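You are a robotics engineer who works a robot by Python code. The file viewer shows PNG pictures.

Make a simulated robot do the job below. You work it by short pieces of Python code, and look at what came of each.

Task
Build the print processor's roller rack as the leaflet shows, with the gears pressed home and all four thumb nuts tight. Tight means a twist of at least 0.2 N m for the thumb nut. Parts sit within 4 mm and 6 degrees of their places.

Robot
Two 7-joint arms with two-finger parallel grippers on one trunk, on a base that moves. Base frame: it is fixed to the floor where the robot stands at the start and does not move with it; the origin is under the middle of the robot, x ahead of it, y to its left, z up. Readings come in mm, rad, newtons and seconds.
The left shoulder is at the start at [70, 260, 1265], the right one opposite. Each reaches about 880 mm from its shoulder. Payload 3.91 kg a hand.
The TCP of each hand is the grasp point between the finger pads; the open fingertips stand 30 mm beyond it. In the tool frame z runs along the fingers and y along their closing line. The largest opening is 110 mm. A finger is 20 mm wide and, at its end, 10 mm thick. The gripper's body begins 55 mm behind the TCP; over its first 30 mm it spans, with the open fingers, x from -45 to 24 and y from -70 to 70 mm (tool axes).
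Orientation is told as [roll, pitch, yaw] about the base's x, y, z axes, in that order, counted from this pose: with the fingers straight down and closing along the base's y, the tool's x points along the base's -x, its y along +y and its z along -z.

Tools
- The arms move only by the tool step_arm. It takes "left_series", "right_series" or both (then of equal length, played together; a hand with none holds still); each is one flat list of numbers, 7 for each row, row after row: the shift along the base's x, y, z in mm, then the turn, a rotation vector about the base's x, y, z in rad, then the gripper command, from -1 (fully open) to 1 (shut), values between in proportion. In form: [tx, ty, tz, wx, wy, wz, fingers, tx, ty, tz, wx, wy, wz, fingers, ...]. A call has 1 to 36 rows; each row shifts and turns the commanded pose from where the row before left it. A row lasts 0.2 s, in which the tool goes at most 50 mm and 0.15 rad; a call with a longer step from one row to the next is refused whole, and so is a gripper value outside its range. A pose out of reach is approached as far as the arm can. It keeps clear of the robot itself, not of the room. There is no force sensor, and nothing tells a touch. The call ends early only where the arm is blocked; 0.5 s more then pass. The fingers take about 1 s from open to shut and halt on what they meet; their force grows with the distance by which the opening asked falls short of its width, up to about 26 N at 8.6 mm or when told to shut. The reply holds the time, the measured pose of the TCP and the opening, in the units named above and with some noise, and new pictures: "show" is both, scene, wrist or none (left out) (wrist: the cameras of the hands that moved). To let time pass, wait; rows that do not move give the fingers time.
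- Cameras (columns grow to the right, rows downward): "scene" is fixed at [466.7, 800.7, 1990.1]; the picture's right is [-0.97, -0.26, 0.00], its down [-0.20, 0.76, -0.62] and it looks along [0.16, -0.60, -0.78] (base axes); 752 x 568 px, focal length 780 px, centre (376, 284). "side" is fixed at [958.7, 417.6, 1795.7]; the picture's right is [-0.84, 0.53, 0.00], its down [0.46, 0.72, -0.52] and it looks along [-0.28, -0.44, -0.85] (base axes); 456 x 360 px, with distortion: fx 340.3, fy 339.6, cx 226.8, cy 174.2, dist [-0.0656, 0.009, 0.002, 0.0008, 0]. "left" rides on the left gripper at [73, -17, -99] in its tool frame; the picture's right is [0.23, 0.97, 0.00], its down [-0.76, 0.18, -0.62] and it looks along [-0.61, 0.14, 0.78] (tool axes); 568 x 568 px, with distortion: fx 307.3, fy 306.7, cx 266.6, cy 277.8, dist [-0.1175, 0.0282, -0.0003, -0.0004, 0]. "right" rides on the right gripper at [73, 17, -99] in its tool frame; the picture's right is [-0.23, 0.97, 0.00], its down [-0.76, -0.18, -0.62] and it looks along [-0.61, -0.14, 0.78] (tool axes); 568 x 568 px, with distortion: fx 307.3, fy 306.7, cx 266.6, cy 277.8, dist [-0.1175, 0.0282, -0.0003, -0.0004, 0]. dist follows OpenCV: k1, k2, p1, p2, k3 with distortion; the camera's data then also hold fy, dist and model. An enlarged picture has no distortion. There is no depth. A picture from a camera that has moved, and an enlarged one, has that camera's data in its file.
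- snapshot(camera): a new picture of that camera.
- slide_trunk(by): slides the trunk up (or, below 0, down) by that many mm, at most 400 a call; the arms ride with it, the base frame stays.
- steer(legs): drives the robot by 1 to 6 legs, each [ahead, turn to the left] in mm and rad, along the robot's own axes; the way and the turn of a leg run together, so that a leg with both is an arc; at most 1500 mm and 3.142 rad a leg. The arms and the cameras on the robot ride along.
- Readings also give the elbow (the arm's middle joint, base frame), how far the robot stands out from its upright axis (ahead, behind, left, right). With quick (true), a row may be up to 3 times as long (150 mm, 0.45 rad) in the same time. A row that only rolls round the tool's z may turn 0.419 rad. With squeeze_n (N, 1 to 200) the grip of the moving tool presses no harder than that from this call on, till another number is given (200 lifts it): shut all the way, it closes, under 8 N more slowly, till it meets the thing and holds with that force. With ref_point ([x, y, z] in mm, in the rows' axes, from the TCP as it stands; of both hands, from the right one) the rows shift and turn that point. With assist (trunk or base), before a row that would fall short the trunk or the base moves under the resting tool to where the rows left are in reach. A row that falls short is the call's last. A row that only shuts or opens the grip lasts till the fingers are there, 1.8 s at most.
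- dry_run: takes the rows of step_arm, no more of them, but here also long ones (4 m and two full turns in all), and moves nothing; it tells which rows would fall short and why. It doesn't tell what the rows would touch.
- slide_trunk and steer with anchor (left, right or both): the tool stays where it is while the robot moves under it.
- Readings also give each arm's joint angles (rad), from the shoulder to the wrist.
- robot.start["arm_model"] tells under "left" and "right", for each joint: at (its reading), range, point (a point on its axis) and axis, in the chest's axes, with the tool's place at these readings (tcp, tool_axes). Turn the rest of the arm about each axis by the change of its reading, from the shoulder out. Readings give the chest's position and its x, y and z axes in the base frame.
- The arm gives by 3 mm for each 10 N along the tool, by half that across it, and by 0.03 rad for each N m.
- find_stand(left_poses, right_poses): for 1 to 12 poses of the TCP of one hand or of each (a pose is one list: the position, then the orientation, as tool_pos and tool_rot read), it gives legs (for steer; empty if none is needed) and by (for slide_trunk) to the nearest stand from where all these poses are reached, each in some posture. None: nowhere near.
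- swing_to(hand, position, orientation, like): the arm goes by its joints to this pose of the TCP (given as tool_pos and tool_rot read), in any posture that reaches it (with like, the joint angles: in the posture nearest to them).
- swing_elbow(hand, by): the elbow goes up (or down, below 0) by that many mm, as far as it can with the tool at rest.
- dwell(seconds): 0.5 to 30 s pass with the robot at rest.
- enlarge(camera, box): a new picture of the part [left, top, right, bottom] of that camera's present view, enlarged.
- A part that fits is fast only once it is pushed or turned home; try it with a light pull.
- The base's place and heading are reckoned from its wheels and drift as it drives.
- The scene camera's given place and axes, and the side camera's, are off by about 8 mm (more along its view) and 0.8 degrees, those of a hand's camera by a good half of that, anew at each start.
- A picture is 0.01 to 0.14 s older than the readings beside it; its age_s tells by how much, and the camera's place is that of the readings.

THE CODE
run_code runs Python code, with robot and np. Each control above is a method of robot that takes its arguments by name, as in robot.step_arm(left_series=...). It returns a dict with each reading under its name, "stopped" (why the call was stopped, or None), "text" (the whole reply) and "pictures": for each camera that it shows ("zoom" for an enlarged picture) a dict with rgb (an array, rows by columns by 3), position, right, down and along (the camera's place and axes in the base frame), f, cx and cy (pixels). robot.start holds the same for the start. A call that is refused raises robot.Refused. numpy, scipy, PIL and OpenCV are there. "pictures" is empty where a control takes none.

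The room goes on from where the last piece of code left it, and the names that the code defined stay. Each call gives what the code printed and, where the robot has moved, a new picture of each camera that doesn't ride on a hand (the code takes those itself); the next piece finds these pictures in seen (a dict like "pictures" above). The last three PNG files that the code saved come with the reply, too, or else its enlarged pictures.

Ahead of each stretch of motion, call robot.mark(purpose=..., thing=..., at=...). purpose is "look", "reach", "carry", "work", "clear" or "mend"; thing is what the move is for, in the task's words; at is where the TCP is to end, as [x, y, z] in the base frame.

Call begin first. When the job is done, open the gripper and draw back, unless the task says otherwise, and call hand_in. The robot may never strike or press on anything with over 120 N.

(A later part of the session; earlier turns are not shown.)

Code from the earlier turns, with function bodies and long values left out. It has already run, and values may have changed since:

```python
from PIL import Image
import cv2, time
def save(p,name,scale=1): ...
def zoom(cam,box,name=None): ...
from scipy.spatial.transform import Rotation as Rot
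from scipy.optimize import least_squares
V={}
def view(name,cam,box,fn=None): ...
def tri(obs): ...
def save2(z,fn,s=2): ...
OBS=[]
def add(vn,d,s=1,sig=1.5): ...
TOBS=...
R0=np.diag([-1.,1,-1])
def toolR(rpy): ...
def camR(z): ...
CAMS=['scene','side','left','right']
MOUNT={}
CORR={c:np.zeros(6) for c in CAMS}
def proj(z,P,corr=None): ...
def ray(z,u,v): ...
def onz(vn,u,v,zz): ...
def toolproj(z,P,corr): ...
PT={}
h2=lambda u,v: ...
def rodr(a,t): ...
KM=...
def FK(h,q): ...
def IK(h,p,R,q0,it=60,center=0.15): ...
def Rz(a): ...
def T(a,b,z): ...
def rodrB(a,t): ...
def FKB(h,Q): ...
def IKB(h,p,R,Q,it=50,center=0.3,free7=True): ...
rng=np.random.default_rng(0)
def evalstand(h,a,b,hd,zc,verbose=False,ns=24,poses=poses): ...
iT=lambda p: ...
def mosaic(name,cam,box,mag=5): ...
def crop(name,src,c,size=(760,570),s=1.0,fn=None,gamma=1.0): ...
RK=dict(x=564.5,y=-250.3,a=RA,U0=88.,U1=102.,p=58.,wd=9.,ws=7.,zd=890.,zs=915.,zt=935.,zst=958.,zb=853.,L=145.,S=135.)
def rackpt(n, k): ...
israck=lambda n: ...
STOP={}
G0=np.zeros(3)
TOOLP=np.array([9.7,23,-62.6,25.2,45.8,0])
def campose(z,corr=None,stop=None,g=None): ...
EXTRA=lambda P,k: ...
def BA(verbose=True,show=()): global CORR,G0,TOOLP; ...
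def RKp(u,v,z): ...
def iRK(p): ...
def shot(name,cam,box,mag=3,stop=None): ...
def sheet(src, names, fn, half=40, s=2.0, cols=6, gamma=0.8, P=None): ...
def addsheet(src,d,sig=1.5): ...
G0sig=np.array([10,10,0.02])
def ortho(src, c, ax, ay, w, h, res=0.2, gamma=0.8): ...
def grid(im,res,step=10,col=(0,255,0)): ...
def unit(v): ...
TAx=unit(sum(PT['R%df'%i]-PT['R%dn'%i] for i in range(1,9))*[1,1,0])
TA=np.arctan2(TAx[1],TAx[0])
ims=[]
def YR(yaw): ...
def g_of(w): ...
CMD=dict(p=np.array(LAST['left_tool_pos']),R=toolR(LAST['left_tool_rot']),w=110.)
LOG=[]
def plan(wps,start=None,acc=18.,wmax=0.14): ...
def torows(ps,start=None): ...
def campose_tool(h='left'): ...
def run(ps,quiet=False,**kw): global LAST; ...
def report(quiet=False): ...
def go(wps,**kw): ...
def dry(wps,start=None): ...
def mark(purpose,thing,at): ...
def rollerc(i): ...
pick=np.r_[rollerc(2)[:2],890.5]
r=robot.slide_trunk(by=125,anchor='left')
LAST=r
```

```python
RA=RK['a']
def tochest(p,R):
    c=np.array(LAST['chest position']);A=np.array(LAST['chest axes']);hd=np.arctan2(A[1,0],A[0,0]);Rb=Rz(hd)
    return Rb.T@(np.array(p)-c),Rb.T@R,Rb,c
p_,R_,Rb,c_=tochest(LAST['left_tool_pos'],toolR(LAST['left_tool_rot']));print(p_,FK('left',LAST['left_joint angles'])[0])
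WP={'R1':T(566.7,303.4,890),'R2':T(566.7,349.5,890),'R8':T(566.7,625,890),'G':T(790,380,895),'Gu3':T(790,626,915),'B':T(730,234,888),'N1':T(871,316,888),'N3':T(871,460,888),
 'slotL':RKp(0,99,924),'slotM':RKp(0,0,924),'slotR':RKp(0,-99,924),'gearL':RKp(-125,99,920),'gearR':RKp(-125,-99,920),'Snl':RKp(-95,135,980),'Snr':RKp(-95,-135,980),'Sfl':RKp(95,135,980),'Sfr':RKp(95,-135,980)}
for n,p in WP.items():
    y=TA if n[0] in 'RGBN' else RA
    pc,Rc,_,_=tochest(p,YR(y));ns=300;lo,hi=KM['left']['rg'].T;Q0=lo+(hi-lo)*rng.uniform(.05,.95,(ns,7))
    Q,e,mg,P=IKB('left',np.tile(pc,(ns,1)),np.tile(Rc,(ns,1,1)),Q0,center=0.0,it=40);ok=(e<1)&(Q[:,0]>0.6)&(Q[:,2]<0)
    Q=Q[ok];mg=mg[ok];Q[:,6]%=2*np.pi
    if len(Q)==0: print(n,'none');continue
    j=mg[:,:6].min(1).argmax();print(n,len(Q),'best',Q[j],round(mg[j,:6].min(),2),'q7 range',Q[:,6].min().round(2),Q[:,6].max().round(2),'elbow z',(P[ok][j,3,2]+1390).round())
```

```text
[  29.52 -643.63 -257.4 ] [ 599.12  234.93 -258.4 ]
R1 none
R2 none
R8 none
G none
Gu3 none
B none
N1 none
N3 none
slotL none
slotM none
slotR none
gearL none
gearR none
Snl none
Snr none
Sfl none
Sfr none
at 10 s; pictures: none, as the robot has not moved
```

```python
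def tochest(p,R):
    c=np.array(LAST['chest position']);A=np.array(LAST['chest axes']);hd=np.arctan2(A[0,1],A[0,0]);Rb=Rz(hd)
    return Rb.T@(np.array(p)-c),Rb.T@R,Rb,c
p_,R_,Rb,c_=tochest(LAST['left_tool_pos'],toolR(LAST['left_tool_rot']));print(p_,FK('left',LAST['left_joint angles'])[0])
for n,p in WP.items():
    y=TA if n[0] in 'RGBN' else RA
    pc,Rc,_,_=tochest(p,YR(y));ns=300;lo,hi=KM['left']['rg'].T;Q0=lo+(hi-lo)*rng.uniform(.05,.95,(ns,7))
    Q,e,mg,P=IKB('left',np.tile(pc,(ns,1)),np.tile(Rc,(ns,1,1)),Q0,center=0.0,it=40);ok=(e<1)&(Q[:,2]<0)
    Q=Q[ok];mg=mg[ok];Q[:,6]%=2*np.pi
    if len(Q)==0: print(n,'none');continue
    j=mg[:,:6].min(1).argmax();print(n,len(Q),'best',Q[j],round(mg[j,:6].min(),2),'q7 range',Q[:,6].min().round(2),Q[:,6].max().round(2),'elbow z',(P[ok][j,3,2]+1390).round())
```

```text
[ 599.81  235.29 -257.4 ] [ 599.12  234.93 -258.4 ]
R1 106 best [ 1.19  0.97 -2.02  1.97 -0.91 -0.48  2.98] 0.54 q7 range 2.83 6.2 elbow z 1289.0
R2 104 best [ 1.05  1.11 -1.85  1.98 -0.93 -0.49  2.82] 0.53 q7 range 2.68 5.96 elbow z 1286.0
R8 88 best [ 0.53  1.58 -1.64  1.66 -0.47 -0.07  2.12] 0.85 q7 range 1.59 2.26 elbow z 1366.0
G 69 best [ 1.27  0.9  -1.99  1.1  -0.9   0.11  2.36] 0.57 q7 range 1.68 2.66 elbow z 1303.0
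Gu3 83 best [ 1.12  1.1  -1.97  0.62 -0.87  0.48  1.82] 0.58 q7 range 0.67 2.24 elbow z 1292.0
B 107 best [ 1.29  0.71 -1.99  1.33 -0.94 -0.07  2.73] 0.53 q7 range 2.31 6.02 elbow z 1295.0
N1 88 best [ 0.94  0.49 -0.03  0.22 -0.74 -1.11  0.81] 0.19 q7 range 0.78 2.64 elbow z 1218.0
N3 53 best [ 1.1   0.62 -2.52  0.19 -0.52  0.91  2.43] 0.04 q7 range 2.43 2.49 elbow z 1224.0
slotL 88 best [ 1.4   0.47 -2.08  1.72 -1.01 -0.23  3.47] 0.46 q7 range 0.5 3.65 elbow z 1317.0
slotM 97 best [ 1.43  0.21 -2.12  1.41 -0.98 -0.04  3.47] 0.44 q7 range 0.15 3.72 elbow z 1323.0
slotR 171 best [ 1.33 -0.06 -1.98  0.84 -1.12  0.08  3.21] 0.34 q7 range 0.05 6.28 elbow z 1290.0
gearL 94 best [ 1.38  0.26 -2.17  1.97 -1.03 -0.41  3.9 ] 0.4 q7 range 0.93 4.02 elbow z 1304.0
gearR 140 best [ 1.31 -0.12 -1.95  1.18 -1.15 -0.11  3.57] 0.29 q7 range 0.17 3.99 elbow z 1284.0
Snl 59 best [ 1.5   0.42 -2.11  2.16 -1.11 -0.36  3.93] 0.35 q7 range 3.9 3.98 elbow z 1349.0
Snr 111 best [ 1.42 -0.16 -1.91  1.05 -1.23  0.02  3.49] 0.24 q7 range 0.3 3.97 elbow z 1325.0
Sfl 73 best [ 1.53  0.64 -2.07  1.64 -1.06 -0.06  3.24] 0.41 q7 range 3.08 3.42 elbow z 1364.0
Sfr 90 best [ 1.12 -0.15 -0.22  0.29 -0.7  -1.36  1.59] 0.25 q7 range 0.28 1.62 elbow z 1254.0
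at 10 s; pictures: none, as the robot has not moved
```

```python
YT=TA-np.pi;YK=RK['a']-np.pi
hov=pick+[0,0,60]
w1=[dict(p=pick+[0,0,110],yaw=YT,w=37,r=40),dict(p=hov)]
dry(w1)
dry(w1+[dict(p=pick),dict(p=pick+[0,0,120],r=30),dict(p=RKp(0,-99,1010),yaw=YK,r=20),dict(p=RKp(0,-99,924))])
```

```text
23 every row is in reach
36 every row is in reach
at 10 s; pictures: scene, side
```

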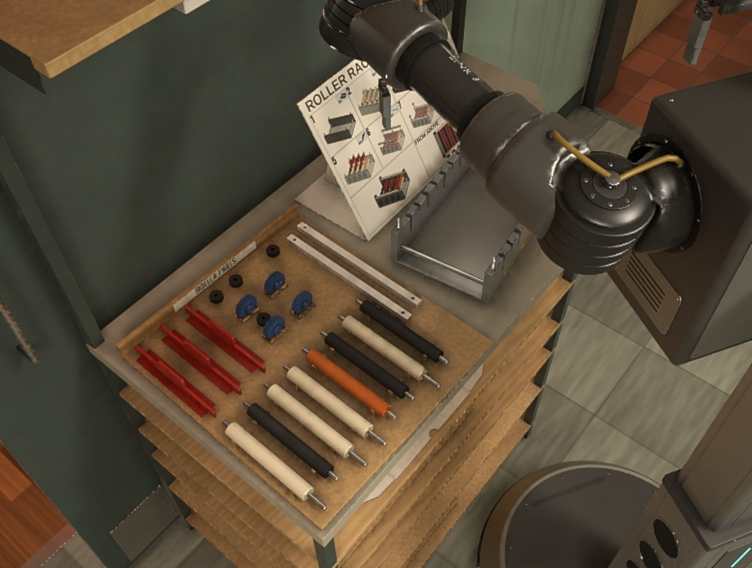

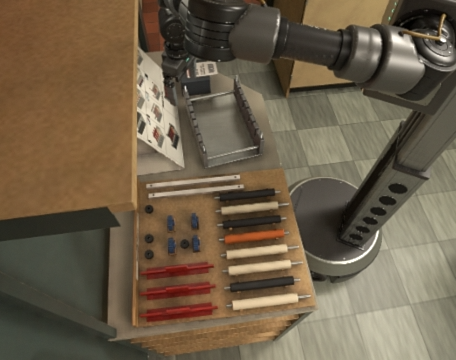

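```python
mark('reach','white roller',pick)
go(w1)
save(robot.snapshot(camera='left')['pictures']['left'],'a.png')
shot('M_l2','left',[0,0,568,330],3,'left2')
sheet('M_l2',['R%dn'%i for i in range(1,9)]+['B1n','B2n','Snl','Snlb','Cnil','Kni3+','Kni3-','Kni1+'],'b.png',half=50)
```

```text
t 15.6 cmd [661.5   75.91 950.5 ] read-cmd [-0.4   0.29  0.5 ] [ 2.6  3.2 -2.8] cam-cmd [-0.3  -0.39  0.18] [ 2.2  2.  -3.5] open 37.2 
  q [1.433, 1.134, -2.164, 2.159, -0.972, -0.422, -0.154] elbow [770.3, 241.6, 1344.0] chest [145.0, 98.9, 1386.4]
M_l2 ['R1n', 'R2n', 'R3n', 'R4n', 'R5n', 'R6n', 'B1n', 'B2n', 'Cnil', 'Kni3+', 'Kni3-'] cell 200
at 16 s; pictures: scene, side, a.png, b.png
```

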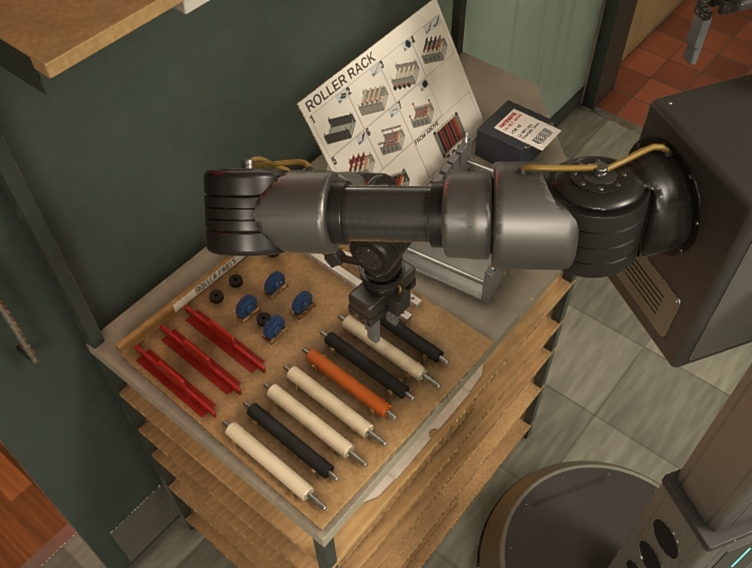

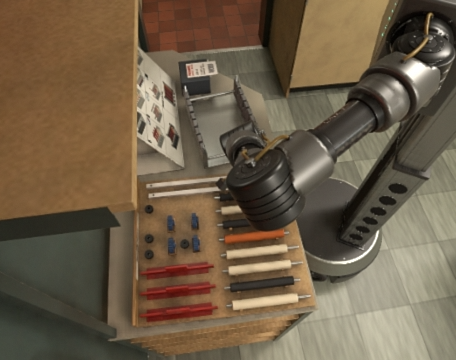

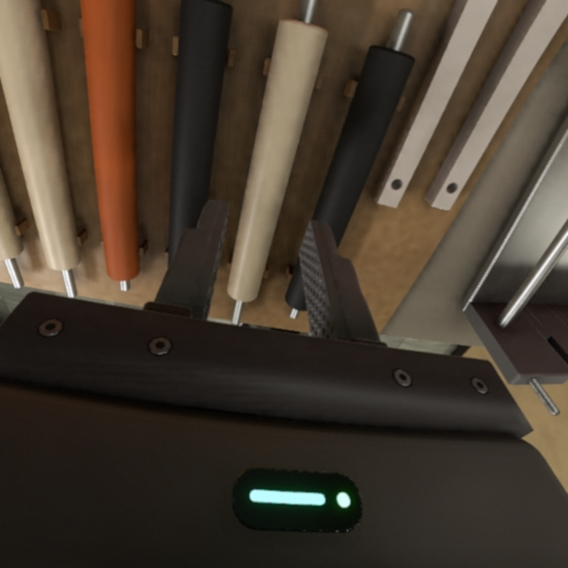

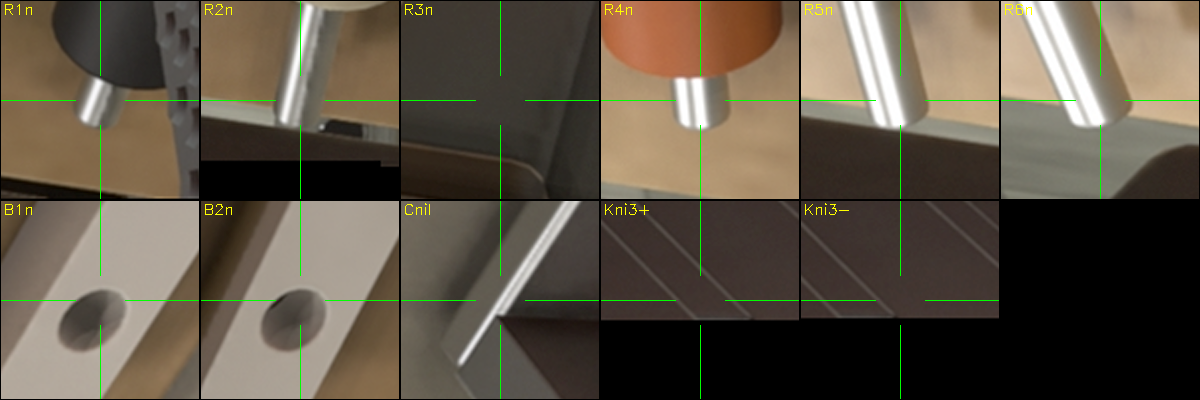

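```python
addsheet('M_l2',{'R1n':(98,112),'R2n':(299,113),'R4n':(701,114),'R5n':(900,114),'R6n':(1104,113)},3)
addsheet('M_l2',{'B1n':(92,320),'B2n':(293,319),'Cnil':(496,316)},2)
z=shot('M_l2b','left',[450,280,568,440],3,'left2')
sheet('M_l2b',['Snl','Snlb','Kni3+','Kni3-'],'a.png',half=50)
sheet('M_l2',['R1f','R2f'],'b.png',half=70)
view('l_f4','left',[190,185,350,345],'c.png')
```

```text
M_l2b ['Snl', 'Snlb', 'Kni3+', 'Kni3-'] cell 200
M_l2 ['R1f'] cell 280
at 16 s; pictures: a.png, b.png, c.png
```

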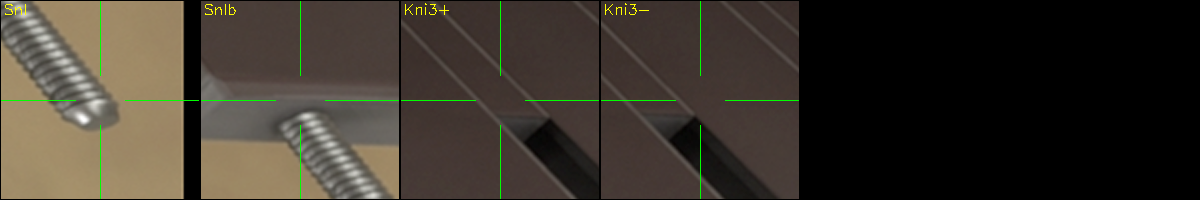

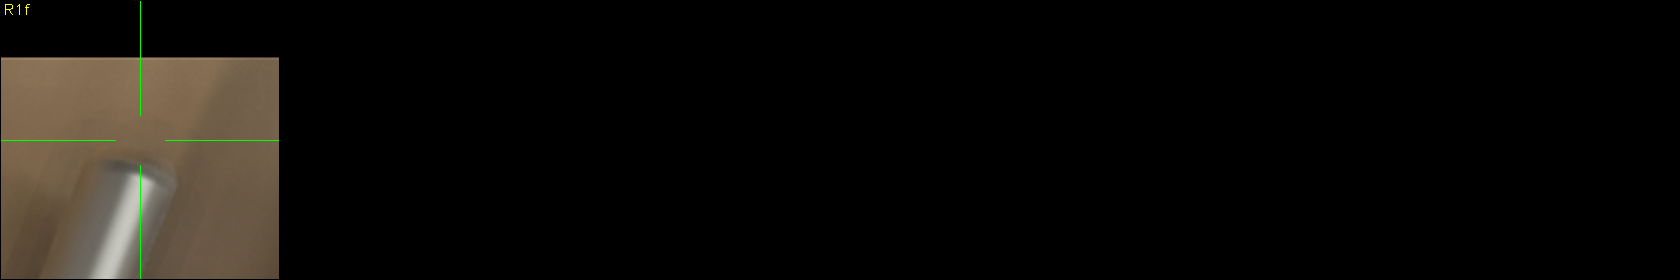

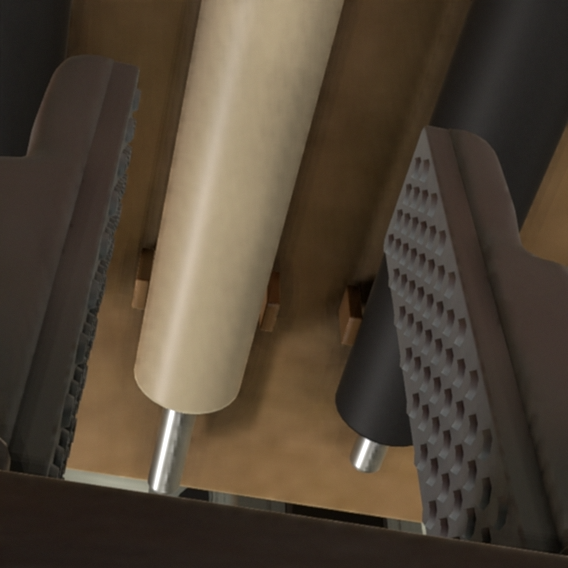

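```python
addsheet('M_l2b',{'Snl':(93,116),'Snlb':(300,122),'Kni3+':(497,121),'Kni3-':(696,117)},2.5)
addsheet('M_l2',{'R1f':(135,170)},3)
TOBS+=[('l_f4','tip',1,-18.6,139,66),('l_f4','tip',1,18.6,425,125),('l_f4','tip',-1,18.6,384,249)]
RK['dy']=0.
def BA(verbose=True,show=()):
    global CORR,G0,TOOLP
    names=sorted({o[0] for o in OBS if not israck(o[0])}); stops=sorted({V[o[1]].get('stop') for o in OBS}-{None}); rk=list(RK)
    for n in names:
        if n not in PT: PT[n]=tri([(o[1],o[2],o[3]) for o in OBS if o[0]==n])[0]
    x0=np.r_[np.concatenate([CORR[c] for c in CAMS]),TOOLP,G0,[RK[k] for k in rk],np.concatenate([STOP.get(s,np.zeros(6)) for s in stops]),np.concatenate([PT[n] for n in names])]
    i1=33+len(rk);i2=i1+6*len(stops);idx={n:i2+3*i for i,n in enumerate(names)}
    OBS.sort(key=lambda o:o[1]); byv={}
    for o in OBS: byv.setdefault(o[1],[]).append(o)
    arr={vn:np.array([o[2:] for o in os_]) for vn,os_ in byv.items()}; rn={o[0] for o in OBS if israck(o[0])}
    def f(x):
        corr={c:x[6*i:6*i+6] for i,c in enumerate(CAMS)}; w,xs,zs,y0,y1,zt=x[24:30]; g=x[30:33]; k=dict(zip(rk,x[33:i1])); st={s:x[i1+6*i:i1+6*i+6] for i,s in enumerate(stops)}
        P={n:x[idx[n]:idx[n]+3] for n in names}; P.update({n:rackpt(n,k) for n in rn}); res=[]
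        for vn,os_ in byv.items():
            z=V[vn];R,o=campose(z,corr,st,g);q=(np.array([P[a[0]] for a in os_])-o)@R;A=arr[vn]
            res+=list(((q[:,:2]/q[:,2:]*z['f']+[z['cx'],z['cy']]-A[:,:2])/A[:,2:]).ravel())
        for vn,kk,a,b,u,v in TOBS:
            Q=np.array([a*w,b+np.sign(b)*k['dy'],30+zt]) if kk=='tip' else np.array([xs,b*(y0,y1)[a],zs])
            res+=list((toolproj(V[vn],Q,corr)-[u,v])/(2.5 if kk=='tip' else 1.0))
        for c in CAMS:
            s=(1 if c in('scene','side') else 0.55)
            res+=list(corr[c][:3]/(np.array([4.5,4.5,8])*s))+list(corr[c][3:]/(0.008*s))
        res+=[(w-9.5)/1,(xs-24)/10,zt/0.7,k['dy']/0.7]+list(g/G0sig)
        for s in stops: res+=list(st[s]/np.array([.6,.6,.6,.0015,.0015,.0015]))
        for grp in (['R%d%s'%(i,e) for i in range(1,9) for e in 'nf'],['N1','N2','N3','N4'],['B1n','B1f','B2n','B2f']):
            zz=np.array([P[n][2] for n in grp]); res+=list((zz-zz.mean())/0.3)
        res+=[(np.linalg.norm(P['B%dn'%i]-P['B%df'%i])-2*k['S'])/0.2 for i in(1,2)]+EXTRA(P,k)
        return np.array(res)
    s=least_squares(f,x0,x_scale='jac',loss='soft_l1',f_scale=2,max_nfev=25)
    x=s.x; CORR={c:x[6*i:6*i+6].copy() for i,c in enumerate(CAMS)};TOOLP=x[24:30].copy();G0=x[30:33].copy();RK.update(zip(rk,map(float,x[33:i1])))
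    STOP.update({s_:x[i1+6*i:i1+6*i+6].copy() for i,s_ in enumerate(stops)})
    for n in names: PT[n]=x[idx[n]:idx[n]+3].copy()
    for n in rn: PT[n]=rackpt(n,RK)
    sd=np.sqrt(np.diag(np.linalg.inv(s.jac.T@s.jac)))
    if verbose:
        print('rms',np.sqrt(np.mean(s.fun**2)),'tool',TOOLP,'G0',G0[:2],np.degrees(G0[2]))
        for i,c in enumerate(CAMS): print(c,CORR[c][:3],np.degrees(CORR[c][3:]),sd[6*i:6*i+3],np.degrees(sd[6*i+3:6*i+6]))
        print({k:(round(RK[k]*(57.296 if k=='a' else 1),2),round(float(sd[33+i])*(57.296 if k=='a' else 1),2)) for i,k in enumerate(rk)})
        for s_ in stops[-12:]: print(s_,STOP[s_][:3],STOP[s_][3:]*1000)
        for n in show: print(n,PT[n],sd[idx[n]:idx[n]+3])
        r=f(x); print([(o[0],o[1],np.round(r[2*i:2*i+2],1).tolist()) for i,o in enumerate(OBS) if np.abs(r[2*i:2*i+2]).max()>2.2])
    upd()
def upd():
    global TA,YT,YK,TAx
    TAx=unit(sum(PT['R%df'%i]-PT['R%dn'%i] for i in range(1,9))*[1,1,0]);TA=np.arctan2(TAx[1],TAx[0]);YT=TA-np.pi;YK=RK['a']-np.pi
BA(show=['R2n','R2f','R8n','R8f','B1n','B1f','N1']);print(np.degrees(TA),rollerc(2),pick)
```

```text
rms 0.6068990491192076 tool [  9.87  23.98 -64.15  25.09  45.66  -0.06] G0 [-0.03 -3.87] 0.7149385428243135
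scene [2.57 1.95 7.37] [ 0.1  -0.69  0.5 ] [2.19 2.3  2.02] [0.09 0.09 0.08]
side [ 3.49  3.32 -7.71] [ 0.32 -0.33  0.25] [2.42 1.82 1.59] [0.09 0.12 0.09]
left [ 1.63  1.66 -0.37] [-0.03 -0.57  0.36] [0.25 0.5  0.85] [0.1  0.09 0.07]
right [-0.86 -4.99 -5.16] [-0.15  0.32 -0.18] [0.23 0.5  0.87] [0.09 0.08 0.07]
{'x': (564.03, 0.48), 'y': (-244.88, 0.53), 'a': (-15.57, 0.09), 'U0': (88.13, 0.17), 'U1': (101.97, 0.19), 'p': (65.94, 0.11), 'wd': (8.47, 0.14), 'ws': (6.27, 0.25), 'zd': (900.01, 1.09), 'zs': (918.8, 1.09), 'zt': (937.35, 1.07), 'zst': (962.98, 1.05), 'zb': (860.86, 1.13), 'L': (149.76, 0.28), 'S': (135.05, 0.21), 'dy': (0.7, 0.24)}
left0 [-0.16 -0.07  0.03] [ 0.18 -0.64 -0.38]
left1 [0.21 0.23 0.24] [ 0.62 -0.21 -1.15]
left2 [-0.1  -0.1  -0.34] [ 0.4  -0.88 -0.01]
right0 [ 0.22 -0.02 -0.01] [-0.6  -0.82 -0.42]
right1 [-0.11 -0.12  0.11] [ 0.25 -0.91  0.57]
R2n [551.57 127.16 870.44] [0.64 0.63 1.14]
R2f [754.04  32.62 870.53] [0.73 0.76 1.15]
R8n [668.51 376.71 870.57] [0.96 0.91 1.15]
R8f [870.59 281.9  870.49] [0.96 0.95 1.15]
B1n [637.78 -40.15 869.46] [0.5  0.55 1.14]
B1f [ 882.11 -155.07  869.36] [0.7  0.73 1.16]
N1 [922.   -83.81 871.75] [0.78 0.79 1.2 ]
[('Kni0+', 'c1', [2.6, 0.2]), ('Snl', 'c3', [0.3, -2.4])]
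-25.14310843613469 [660.62  76.47 870.53] [661.5   75.91 890.5 ]
at 16 s; pictures: none, as the robot has not moved
```

```python
def grip(w=0.,**kw):
    k=dict(CMD);k['w']=w;return run([k],**kw)
def hold(n=1): return [dict(CMD) for _ in range(n)]
pick=rollerc(2)+[0,0,22]
mark('reach','white roller',pick)
ps=plan([dict(p=pick+[0,0,25],yaw=YT,v=30),dict(p=pick,v=14)])
run(ps)
grip(0)
save(robot.snapshot(camera='left')['pictures']['left'],'a.png')
view('t','scene',[320,280,440,400],'b.png');
```

```text
t 17.0 cmd [660.62  76.47 892.53] read-cmd [-0.82  1.33 -0.33] [ 2.6  3.2 -2.8] cam-cmd [-1.62 -0.55 -0.35] [ 3.9  1.6 -1.2] open 37.2 
  q [1.267, 1.072, -2.162, 2.011, -0.81, -0.464, -0.265] elbow [763.6, 226.4, 1307.9] chest [145.2, 98.9, 1386.4]
t 17.5 cmd [660.62  76.47 892.53] read-cmd [-1.32  0.43 -0.23] [ 2.6  3.2 -2.8] cam-cmd [-1.38 -0.98  1.04] [ 2.5  0.5 -2.6] open 23.0 
  q [1.267, 1.072, -2.162, 2.012, -0.812, -0.464, -0.264] elbow [763.6, 226.4, 1307.9] chest [144.7, 99.0, 1386.5]
at 18 s; pictures: scene, side, a.png, b.png
```

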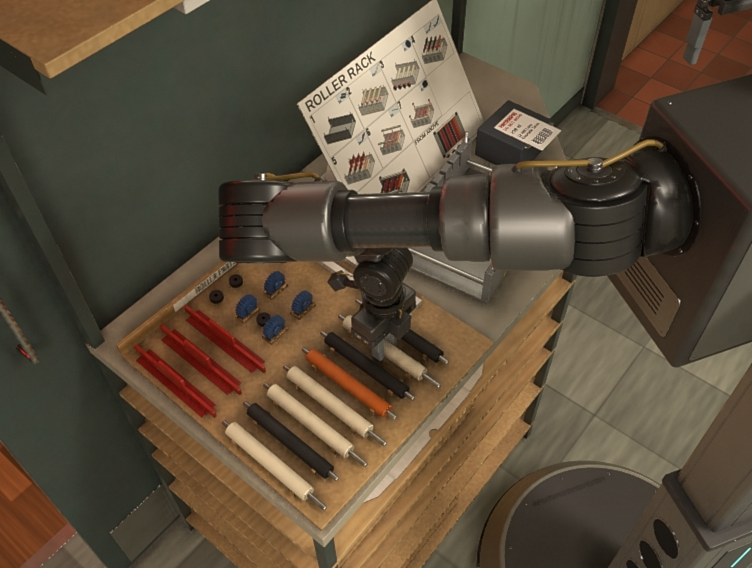

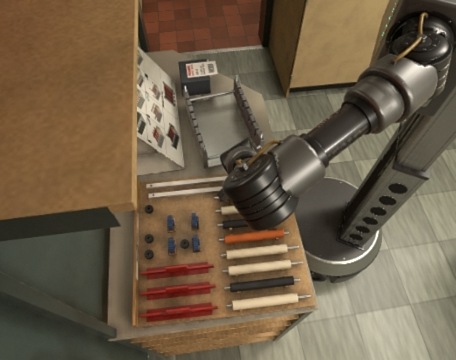

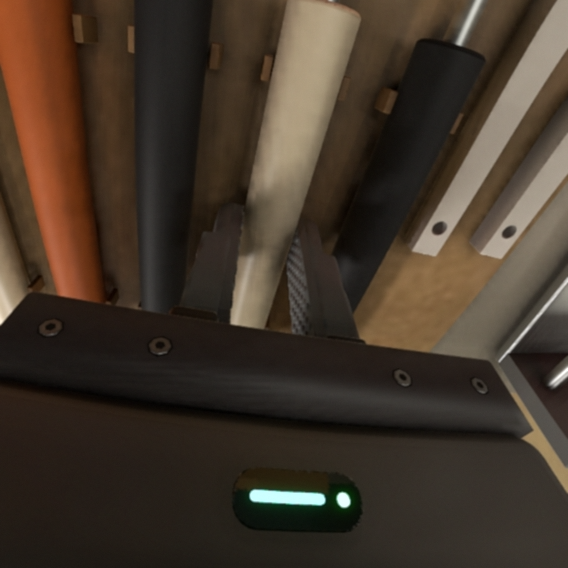

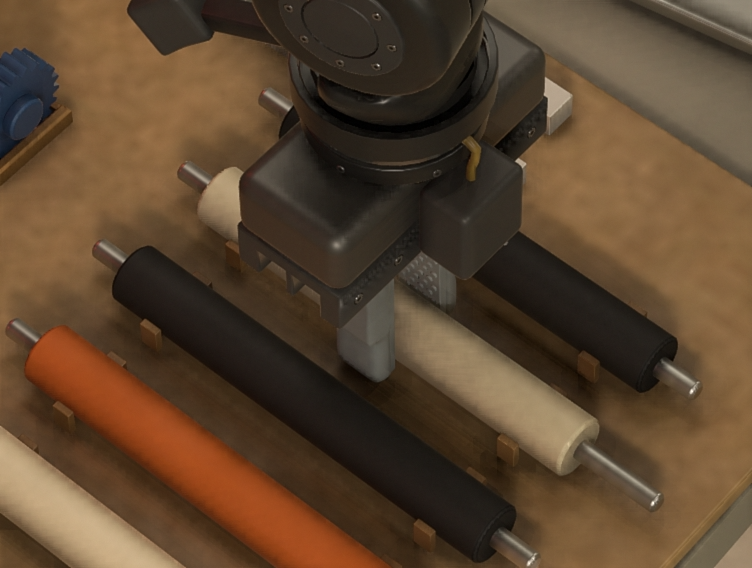

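```python
ZW=RK['zd']+4
def slotp(j,z,u=0): return RKp(u,j*RK['p']/2,z)
mark('carry','white roller',slotp(-3,ZW+22))
p0=CMD['p'].copy()
go([dict(p=p0+[0,0,20],v=20),dict(p=np.r_[p0[:2],1012],r=45),dict(p=slotp(-3,1012),yaw=YK,r=25),dict(p=slotp(-3,970),v=20)])
save(robot.snapshot(camera='left')['pictures']['left'],'a.png');save(robot.snapshot(camera='right')['pictures']['right'],'b.png')
```

```text
t 21.4 cmd [ 537.47 -340.15  970.  ] read-cmd [-1.47 -0.15 -3.3 ] [-3.  -3.3 -3.8] cam-cmd [-1.98 -1.13 -2.17] [-2.3 -6.2 -4.2] open 23.0 
  q [1.438, -0.019, -1.995, 1.012, -1.141, 0.099, 0.185] elbow [584.8, -128.1, 1328.4] chest [143.8, 100.6, 1391.4]
at 21 s; pictures: scene, side, a.png, b.png
```

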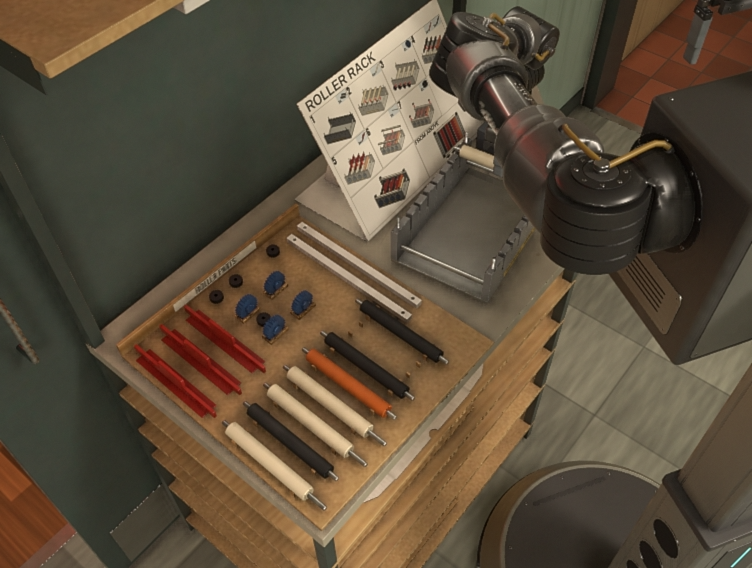

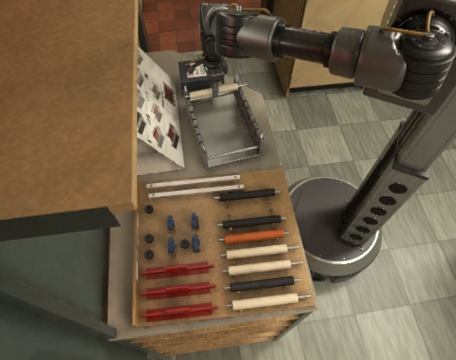

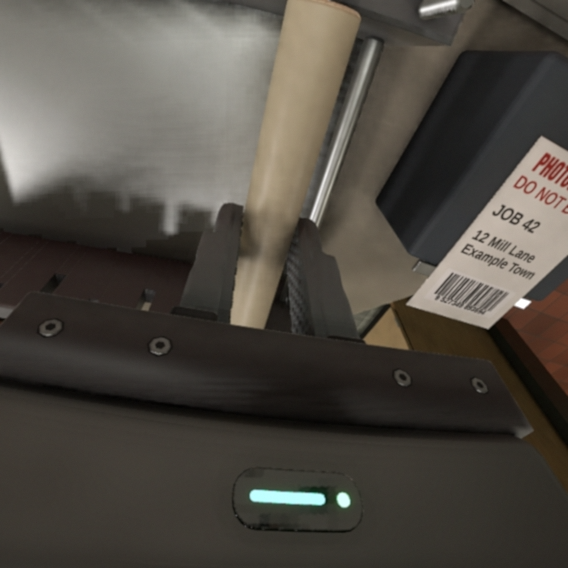

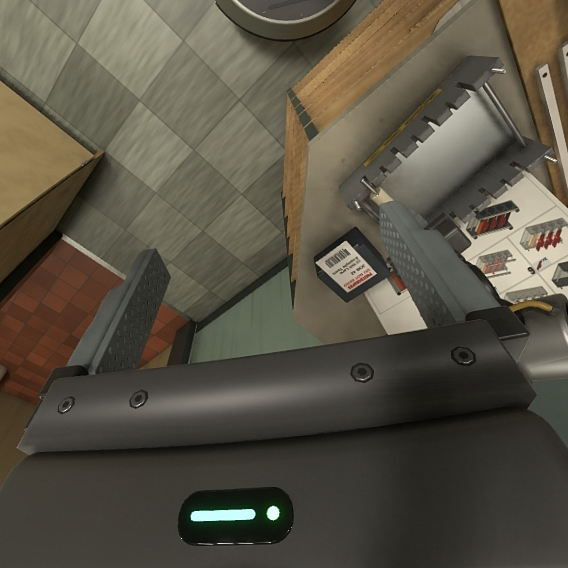

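```python
def rawpx(cam,P):
    # pixel of P in the camera's plain picture
    z=robot.snapshot(camera=cam)['pictures'][cam];z=dict(z);z['cam']=cam;z['stop']='x' if cam in('left','right') else None
    R,o=campose(z);q=(np.array(P)-o)@R;x,y=q[:2]/q[2]
    if 'dist' in z:
        k1,k2,p1,p2,k3=z['dist'];r2=x*x+y*y;s=1+k1*r2+k2*r2*r2;x,y=x*s+2*p1*x*y+p2*(r2+2*x*x),y*s+p1*(r2+2*y*y)+2*p2*x*y
    return z['cx']+z['f']*x,z['cy']+z.get('fy',z['f'])*y
def zat(name,cam,P,mag=6,stop=None):
    W,H={'scene':(752,568),'side':(456,360)}.get(cam,(568,568));u,v=rawpx(cam,P);w,h=W/mag,H/mag
    x=float(np.clip(u-w/2,0,W-w));y=float(np.clip(v-h/2,0,H-h));z=view(name,cam,[x,y,x+w,y+h]);z['stop']=(stop or name) if cam in('left','right') else None
    return z
def rackwire():
    L=[];k=RK
    for s in(-1,1):
        for U in(k['U0'],k['U1']):
            pts=[(-k['L'],k['zb']),(-k['L'],k['zt'])]
            for j in range(-3,4):
                w=k['wd' if j%2 else 'ws']/2;zb=k['zd' if j%2 else 'zs'];v=j*k['p']/2
                pts+=[(v-w,k['zt']),(v-w,zb),(v+w,zb),(v+w,k['zt'])]
            pts+=[(k['L'],k['zt']),(k['L'],k['zb'])]
            L.append(np.array([RKp(s*U,v,z) for v,z in pts]))
        for t in(-1,1): L.append(np.array([RKp(s*95.05,t*k['S'],z) for z in(k['zt'],k['zst'])]))
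    return L
def circ(c,ax,r,n=24):
    ax=unit(ax);a=unit(np.cross(ax,[0.01,0.02,1] if abs(ax[2])<.9 else [1,0,0]));b=np.cross(ax,a);t=np.linspace(0,2*np.pi,n+1)[:,None]
    return np.array(c)+r*(np.cos(t)*a+np.sin(t)*b)
def rollerwire(c,ax,long=True):
    n=-121 if long else -103.2
    return [circ(c+ax*u,ax,r) for u,r in((n,3.9),(103.2,3.9),(-86,12),(86,12))]+[np.array([c+ax*n,c+ax*103.2])]
def draw(vn,wires,fn=None,s=1,gamma=0.8,cols=((0,255,0),(255,0,255),(0,255,255))):
    z=V[vn];im=cv2.resize(z['rgb'],None,fx=s,fy=s,interpolation=cv2.INTER_CUBIC);im=np.ascontiguousarray((255*(im/255.)**gamma).astype(np.uint8));o=im.copy()
    for W,col in zip(wires,cols):
        for L in W:
            uv=(proj(z,L).reshape(-1,2)+.5)*s-.5
            if np.abs(uv).max()<2e4: cv2.polylines(o,[(uv*16).astype(np.int32)],False,col,1,cv2.LINE_AA,4)
    im=cv2.addWeighted(o,.6,im,.4,0)
    if fn: Image.fromarray(im).save(fn)
    return im
def est(k=-1):
    # best estimate of the tool's pose: mean of reading and camera-derived pose
    L=LOG[k];return (L['p']+L['pc'])/2,Rot.from_matrix([L['R'],L['Rc']]).mean().as_matrix()
pg,Rg=est(-2);pg=(pg+est(-3)[0])/2
inh=Rg.T@(rollerc(2)-pg);print('in hand',inh);inh[1]=0
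p,R=est();c=p+R@inh;ax=R[:,0];print('roller in rack frame',iRK(c),iRK(c+ax*95),iRK(c-ax*95))
zat('t1','scene',c+ax*95,6);zat('t2','side',c,6);zat('t3','right',c-ax*95,6,'right2')
W=[rackwire(),rollerwire(c,ax)]
draw('t1',W,'a.png',1.3);draw('t2',W,'b.png',2.2);draw('t3',W,'c.png',1.6);
```

```text
in hand [ 1.25 -0.46 22.03]
roller in rack frame [  -0.13 -100.01  945.24] [  94.87 -100.39  945.74] [-95.13 -99.64 944.74]
at 21 s; pictures: a.png, b.png, c.png
```

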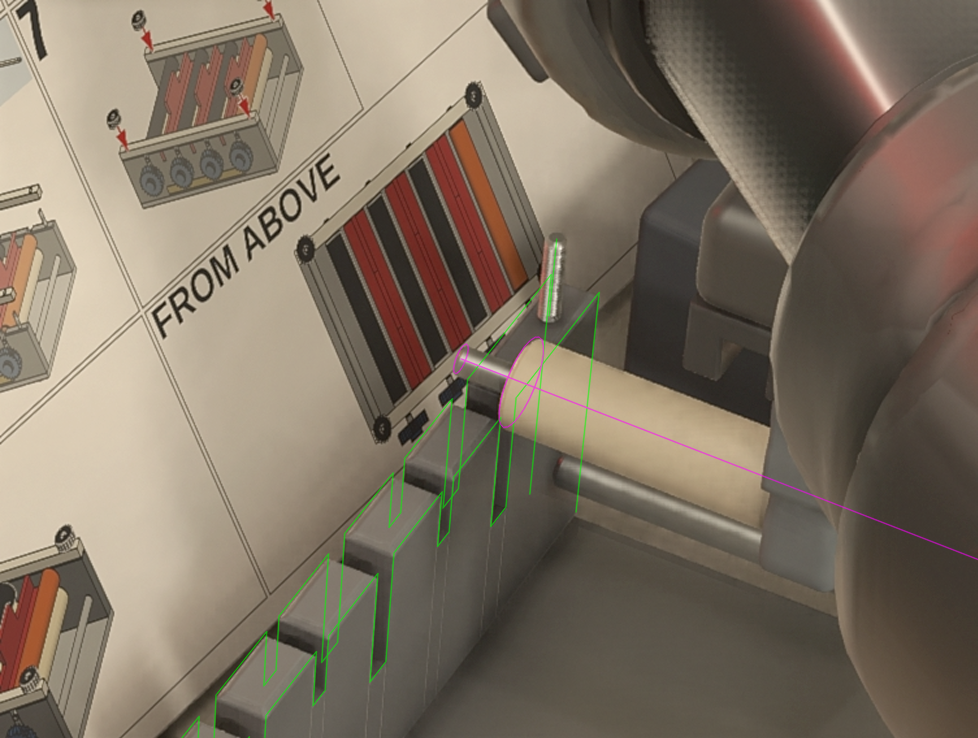

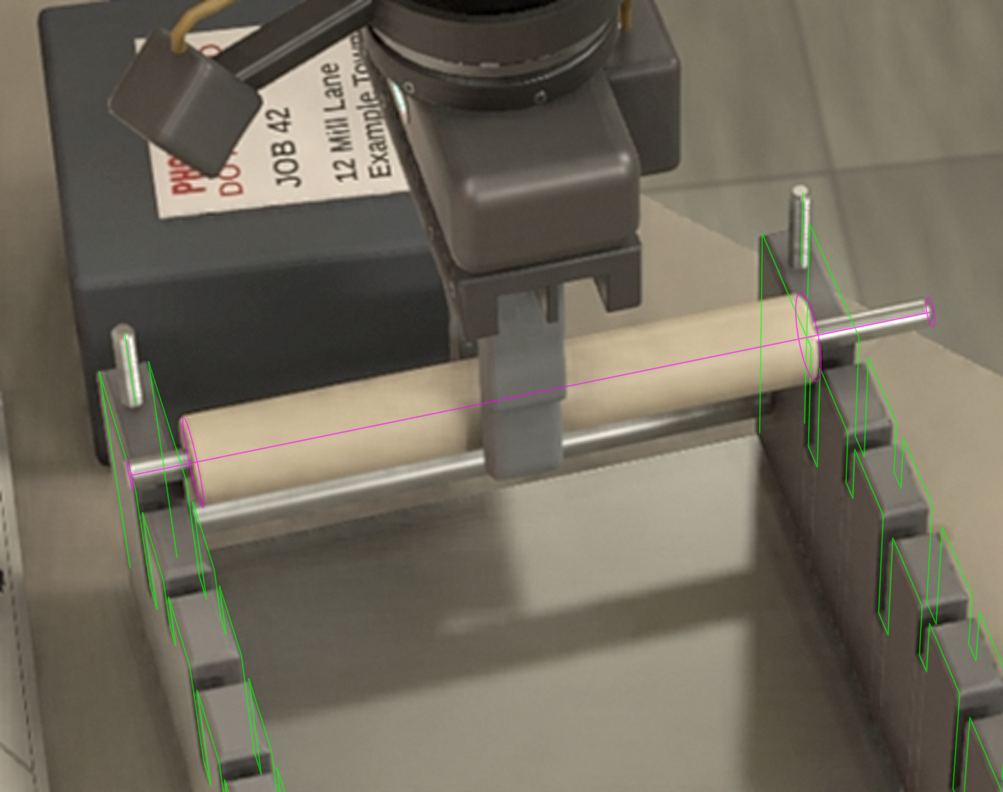

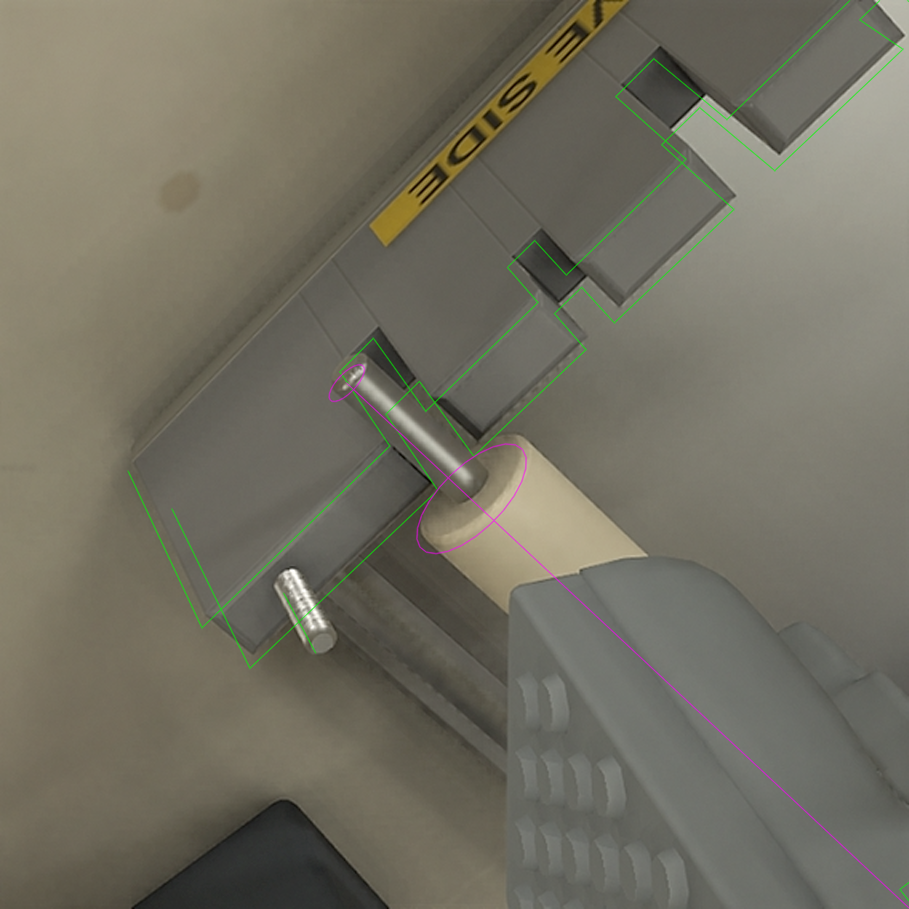

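```python
def aim(pt,Rt,k=-1,p_est=None):
    # command that should put the tool at (pt,Rt), given the offset seen at stop k
    p,R=p_est or est(k);c=LOG[k]['cmd'];return np.array(pt)-(p-c['p']),c['R']@R.T@Rt
def place_pose(cpart,Rt,inh): return np.array(cpart)-Rt@inh
Rt=YR(YK);pt,Rc=aim(place_pose(slotp(-3,ZW),Rt,inh),Rt)
mark('carry','white roller',pt)
go([dict(p=np.r_[pt[:2],CMD['p'][2]-2],R=Rc,v=4),dict(p=pt+[0,0,28],v=7),dict(p=pt,v=12)])
p,R=est();c=p+R@inh;ax=R[:,0];print('roller in rack frame',iRK(c),iRK(c+ax*95),iRK(c-ax*95))
zat('t1','scene',c+ax*95,6);zat('t2','side',c,6);zat('t3','right',c-ax*95,6,'right2')
W=[rackwire(),rollerwire(c,ax)]
draw('t1',W,'a.png',1);draw('t2',W,'b.png',1.7);draw('t3',W,'c.png',1.2);
```

```text
t 22.8 cmd [ 538.   -339.18  928.77] read-cmd [-0.3  -0.22 -1.17] [ 2.1  1.2 -1.8] cam-cmd [-0.84 -0.75  0.52] [ 2.3  0.3 -0.6] open 23.0 
  q [1.363, -0.056, -2.035, 0.883, -1.089, 0.12, 0.126] elbow [567.2, -131.7, 1302.4] chest [144.2, 100.7, 1391.4]
roller in rack frame [  0.93 -98.37 906.41] [ 95.93 -98.1  905.78] [-94.07 -98.63 907.03]
at 23 s; pictures: scene, side, a.png, b.png, c.png
```

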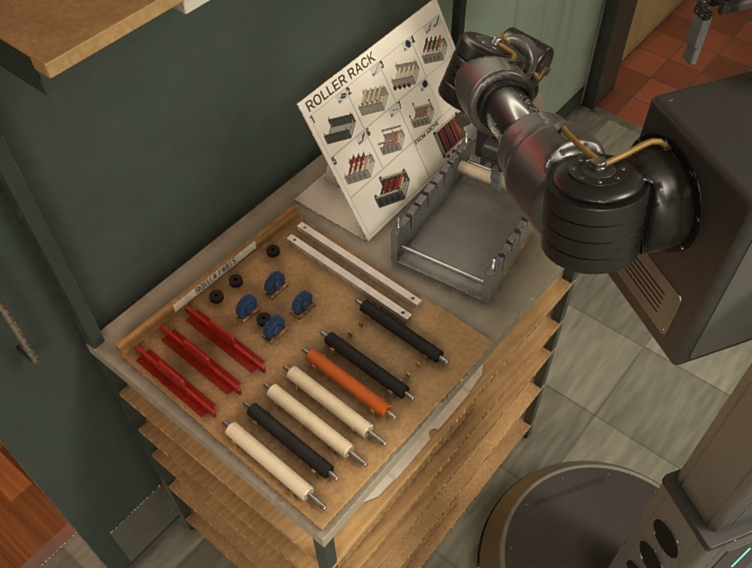

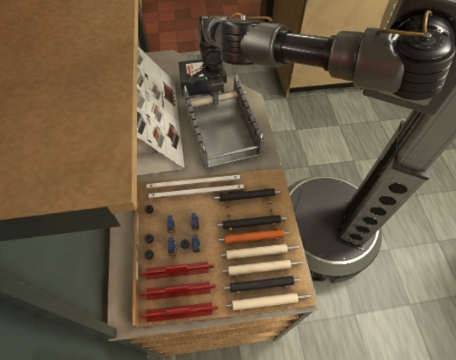

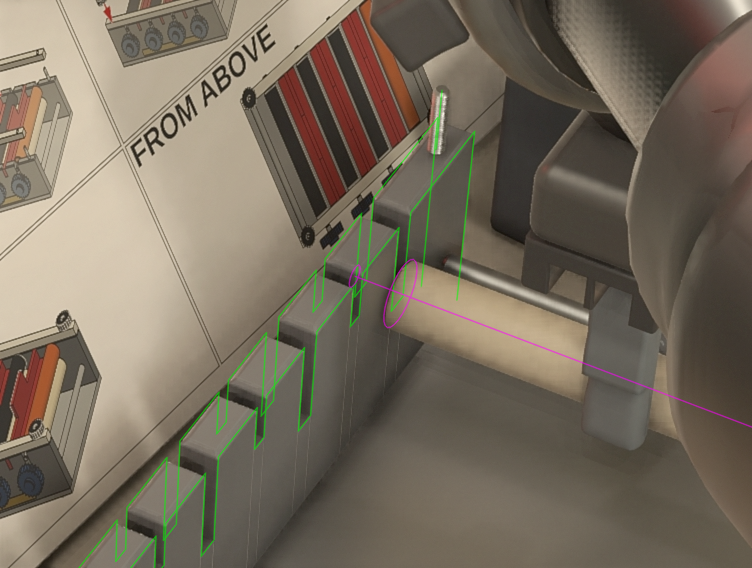

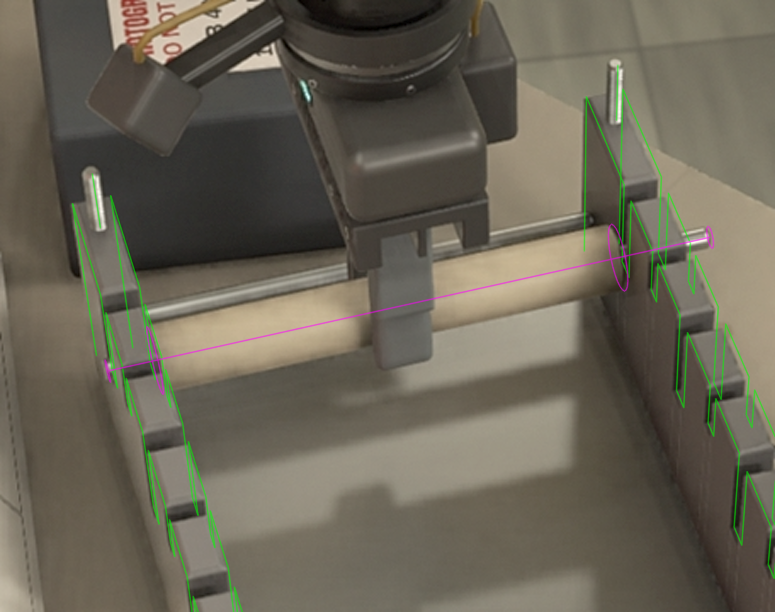

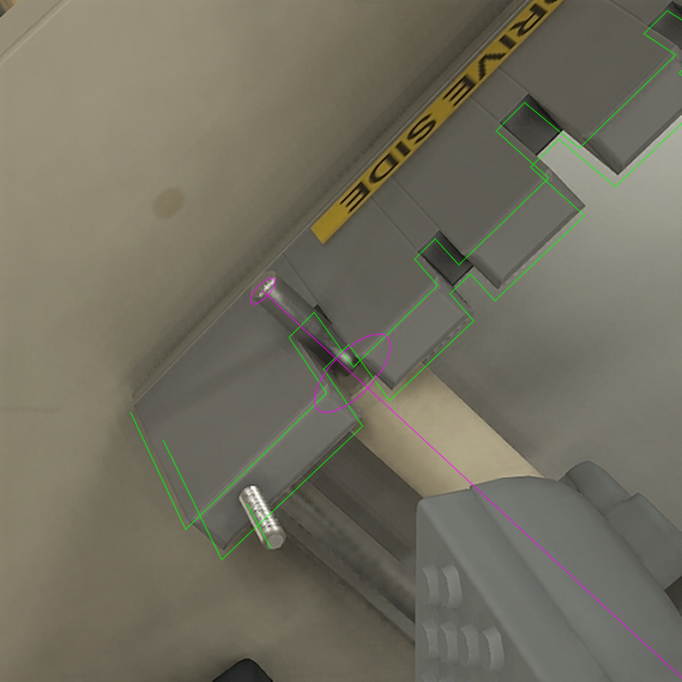

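```python
go([dict(p=CMD['p']-[0,0,2.3],v=3)],quiet=True)
mark('clear','white roller',CMD['p'])
grip(37,quiet=True)
def fetch_roller(i,thing):
    pick=rollerc(i)+[0,0,22];mark('reach',thing,pick);p0=CMD['p'].copy()
    ps=plan([dict(p=p0+[0,0,20],v=25),dict(p=np.r_[p0[:2],1008],r=30),dict(p=np.r_[pick[:2],1000],yaw=YT,w=37,r=55),dict(p=pick+[0,0,25],v=35),dict(p=pick,v=13)])
    run(ps);grip(0)
    pg=(est(-1)[0]+est(-2)[0])/2;Rg=est(-1)[1];inh=Rg.T@(rollerc(i)-pg);print('in hand',inh);inh[1]=0
    return inh
inh=fetch_roller(5,'white roller')
p,R=est();view('h','left',[200,0,420,220]);V['h']['stop']='h';draw('h',[rollerwire(p+R@inh,R[:,0])],'a.png',1.2)
zat('t2','side',slotp(-3,ZW),6);draw('t2',[rackwire(),rollerwire(slotp(-3,ZW),Rz(RK['a'])[:,0])],'b.png',1.7);
```

```text
t 28.7 cmd [718.98 201.05 892.47] read-cmd [ 0.52 -1.15 -2.77] [3.  4.1 2.2] cam-cmd [ 0.63 -1.58 -1.81] [2.  3.1 2.2] open 37.2 
  q [1.213, 1.403, -2.194, 1.909, -0.637, -0.333, -0.702] elbow [743.4, 349.1, 1340.0] chest [144.5, 101.3, 1388.5]
t 29.8 cmd [718.98 201.05 892.47] read-cmd [ 0.12 -1.55 -2.67] [ 5.4 -2.5  4.2] cam-cmd [ 0.02 -0.86 -1.46] [ 4.5 -5.   2.8] open 23.4 
  q [1.211, 1.403, -2.194, 1.918, -0.637, -0.349, -0.696] elbow [738.0, 348.3, 1339.6] chest [144.7, 101.2, 1388.5]
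in hand [-0.86 -0.91 19.83]
at 30 s; pictures: scene, side, a.png, b.png
```

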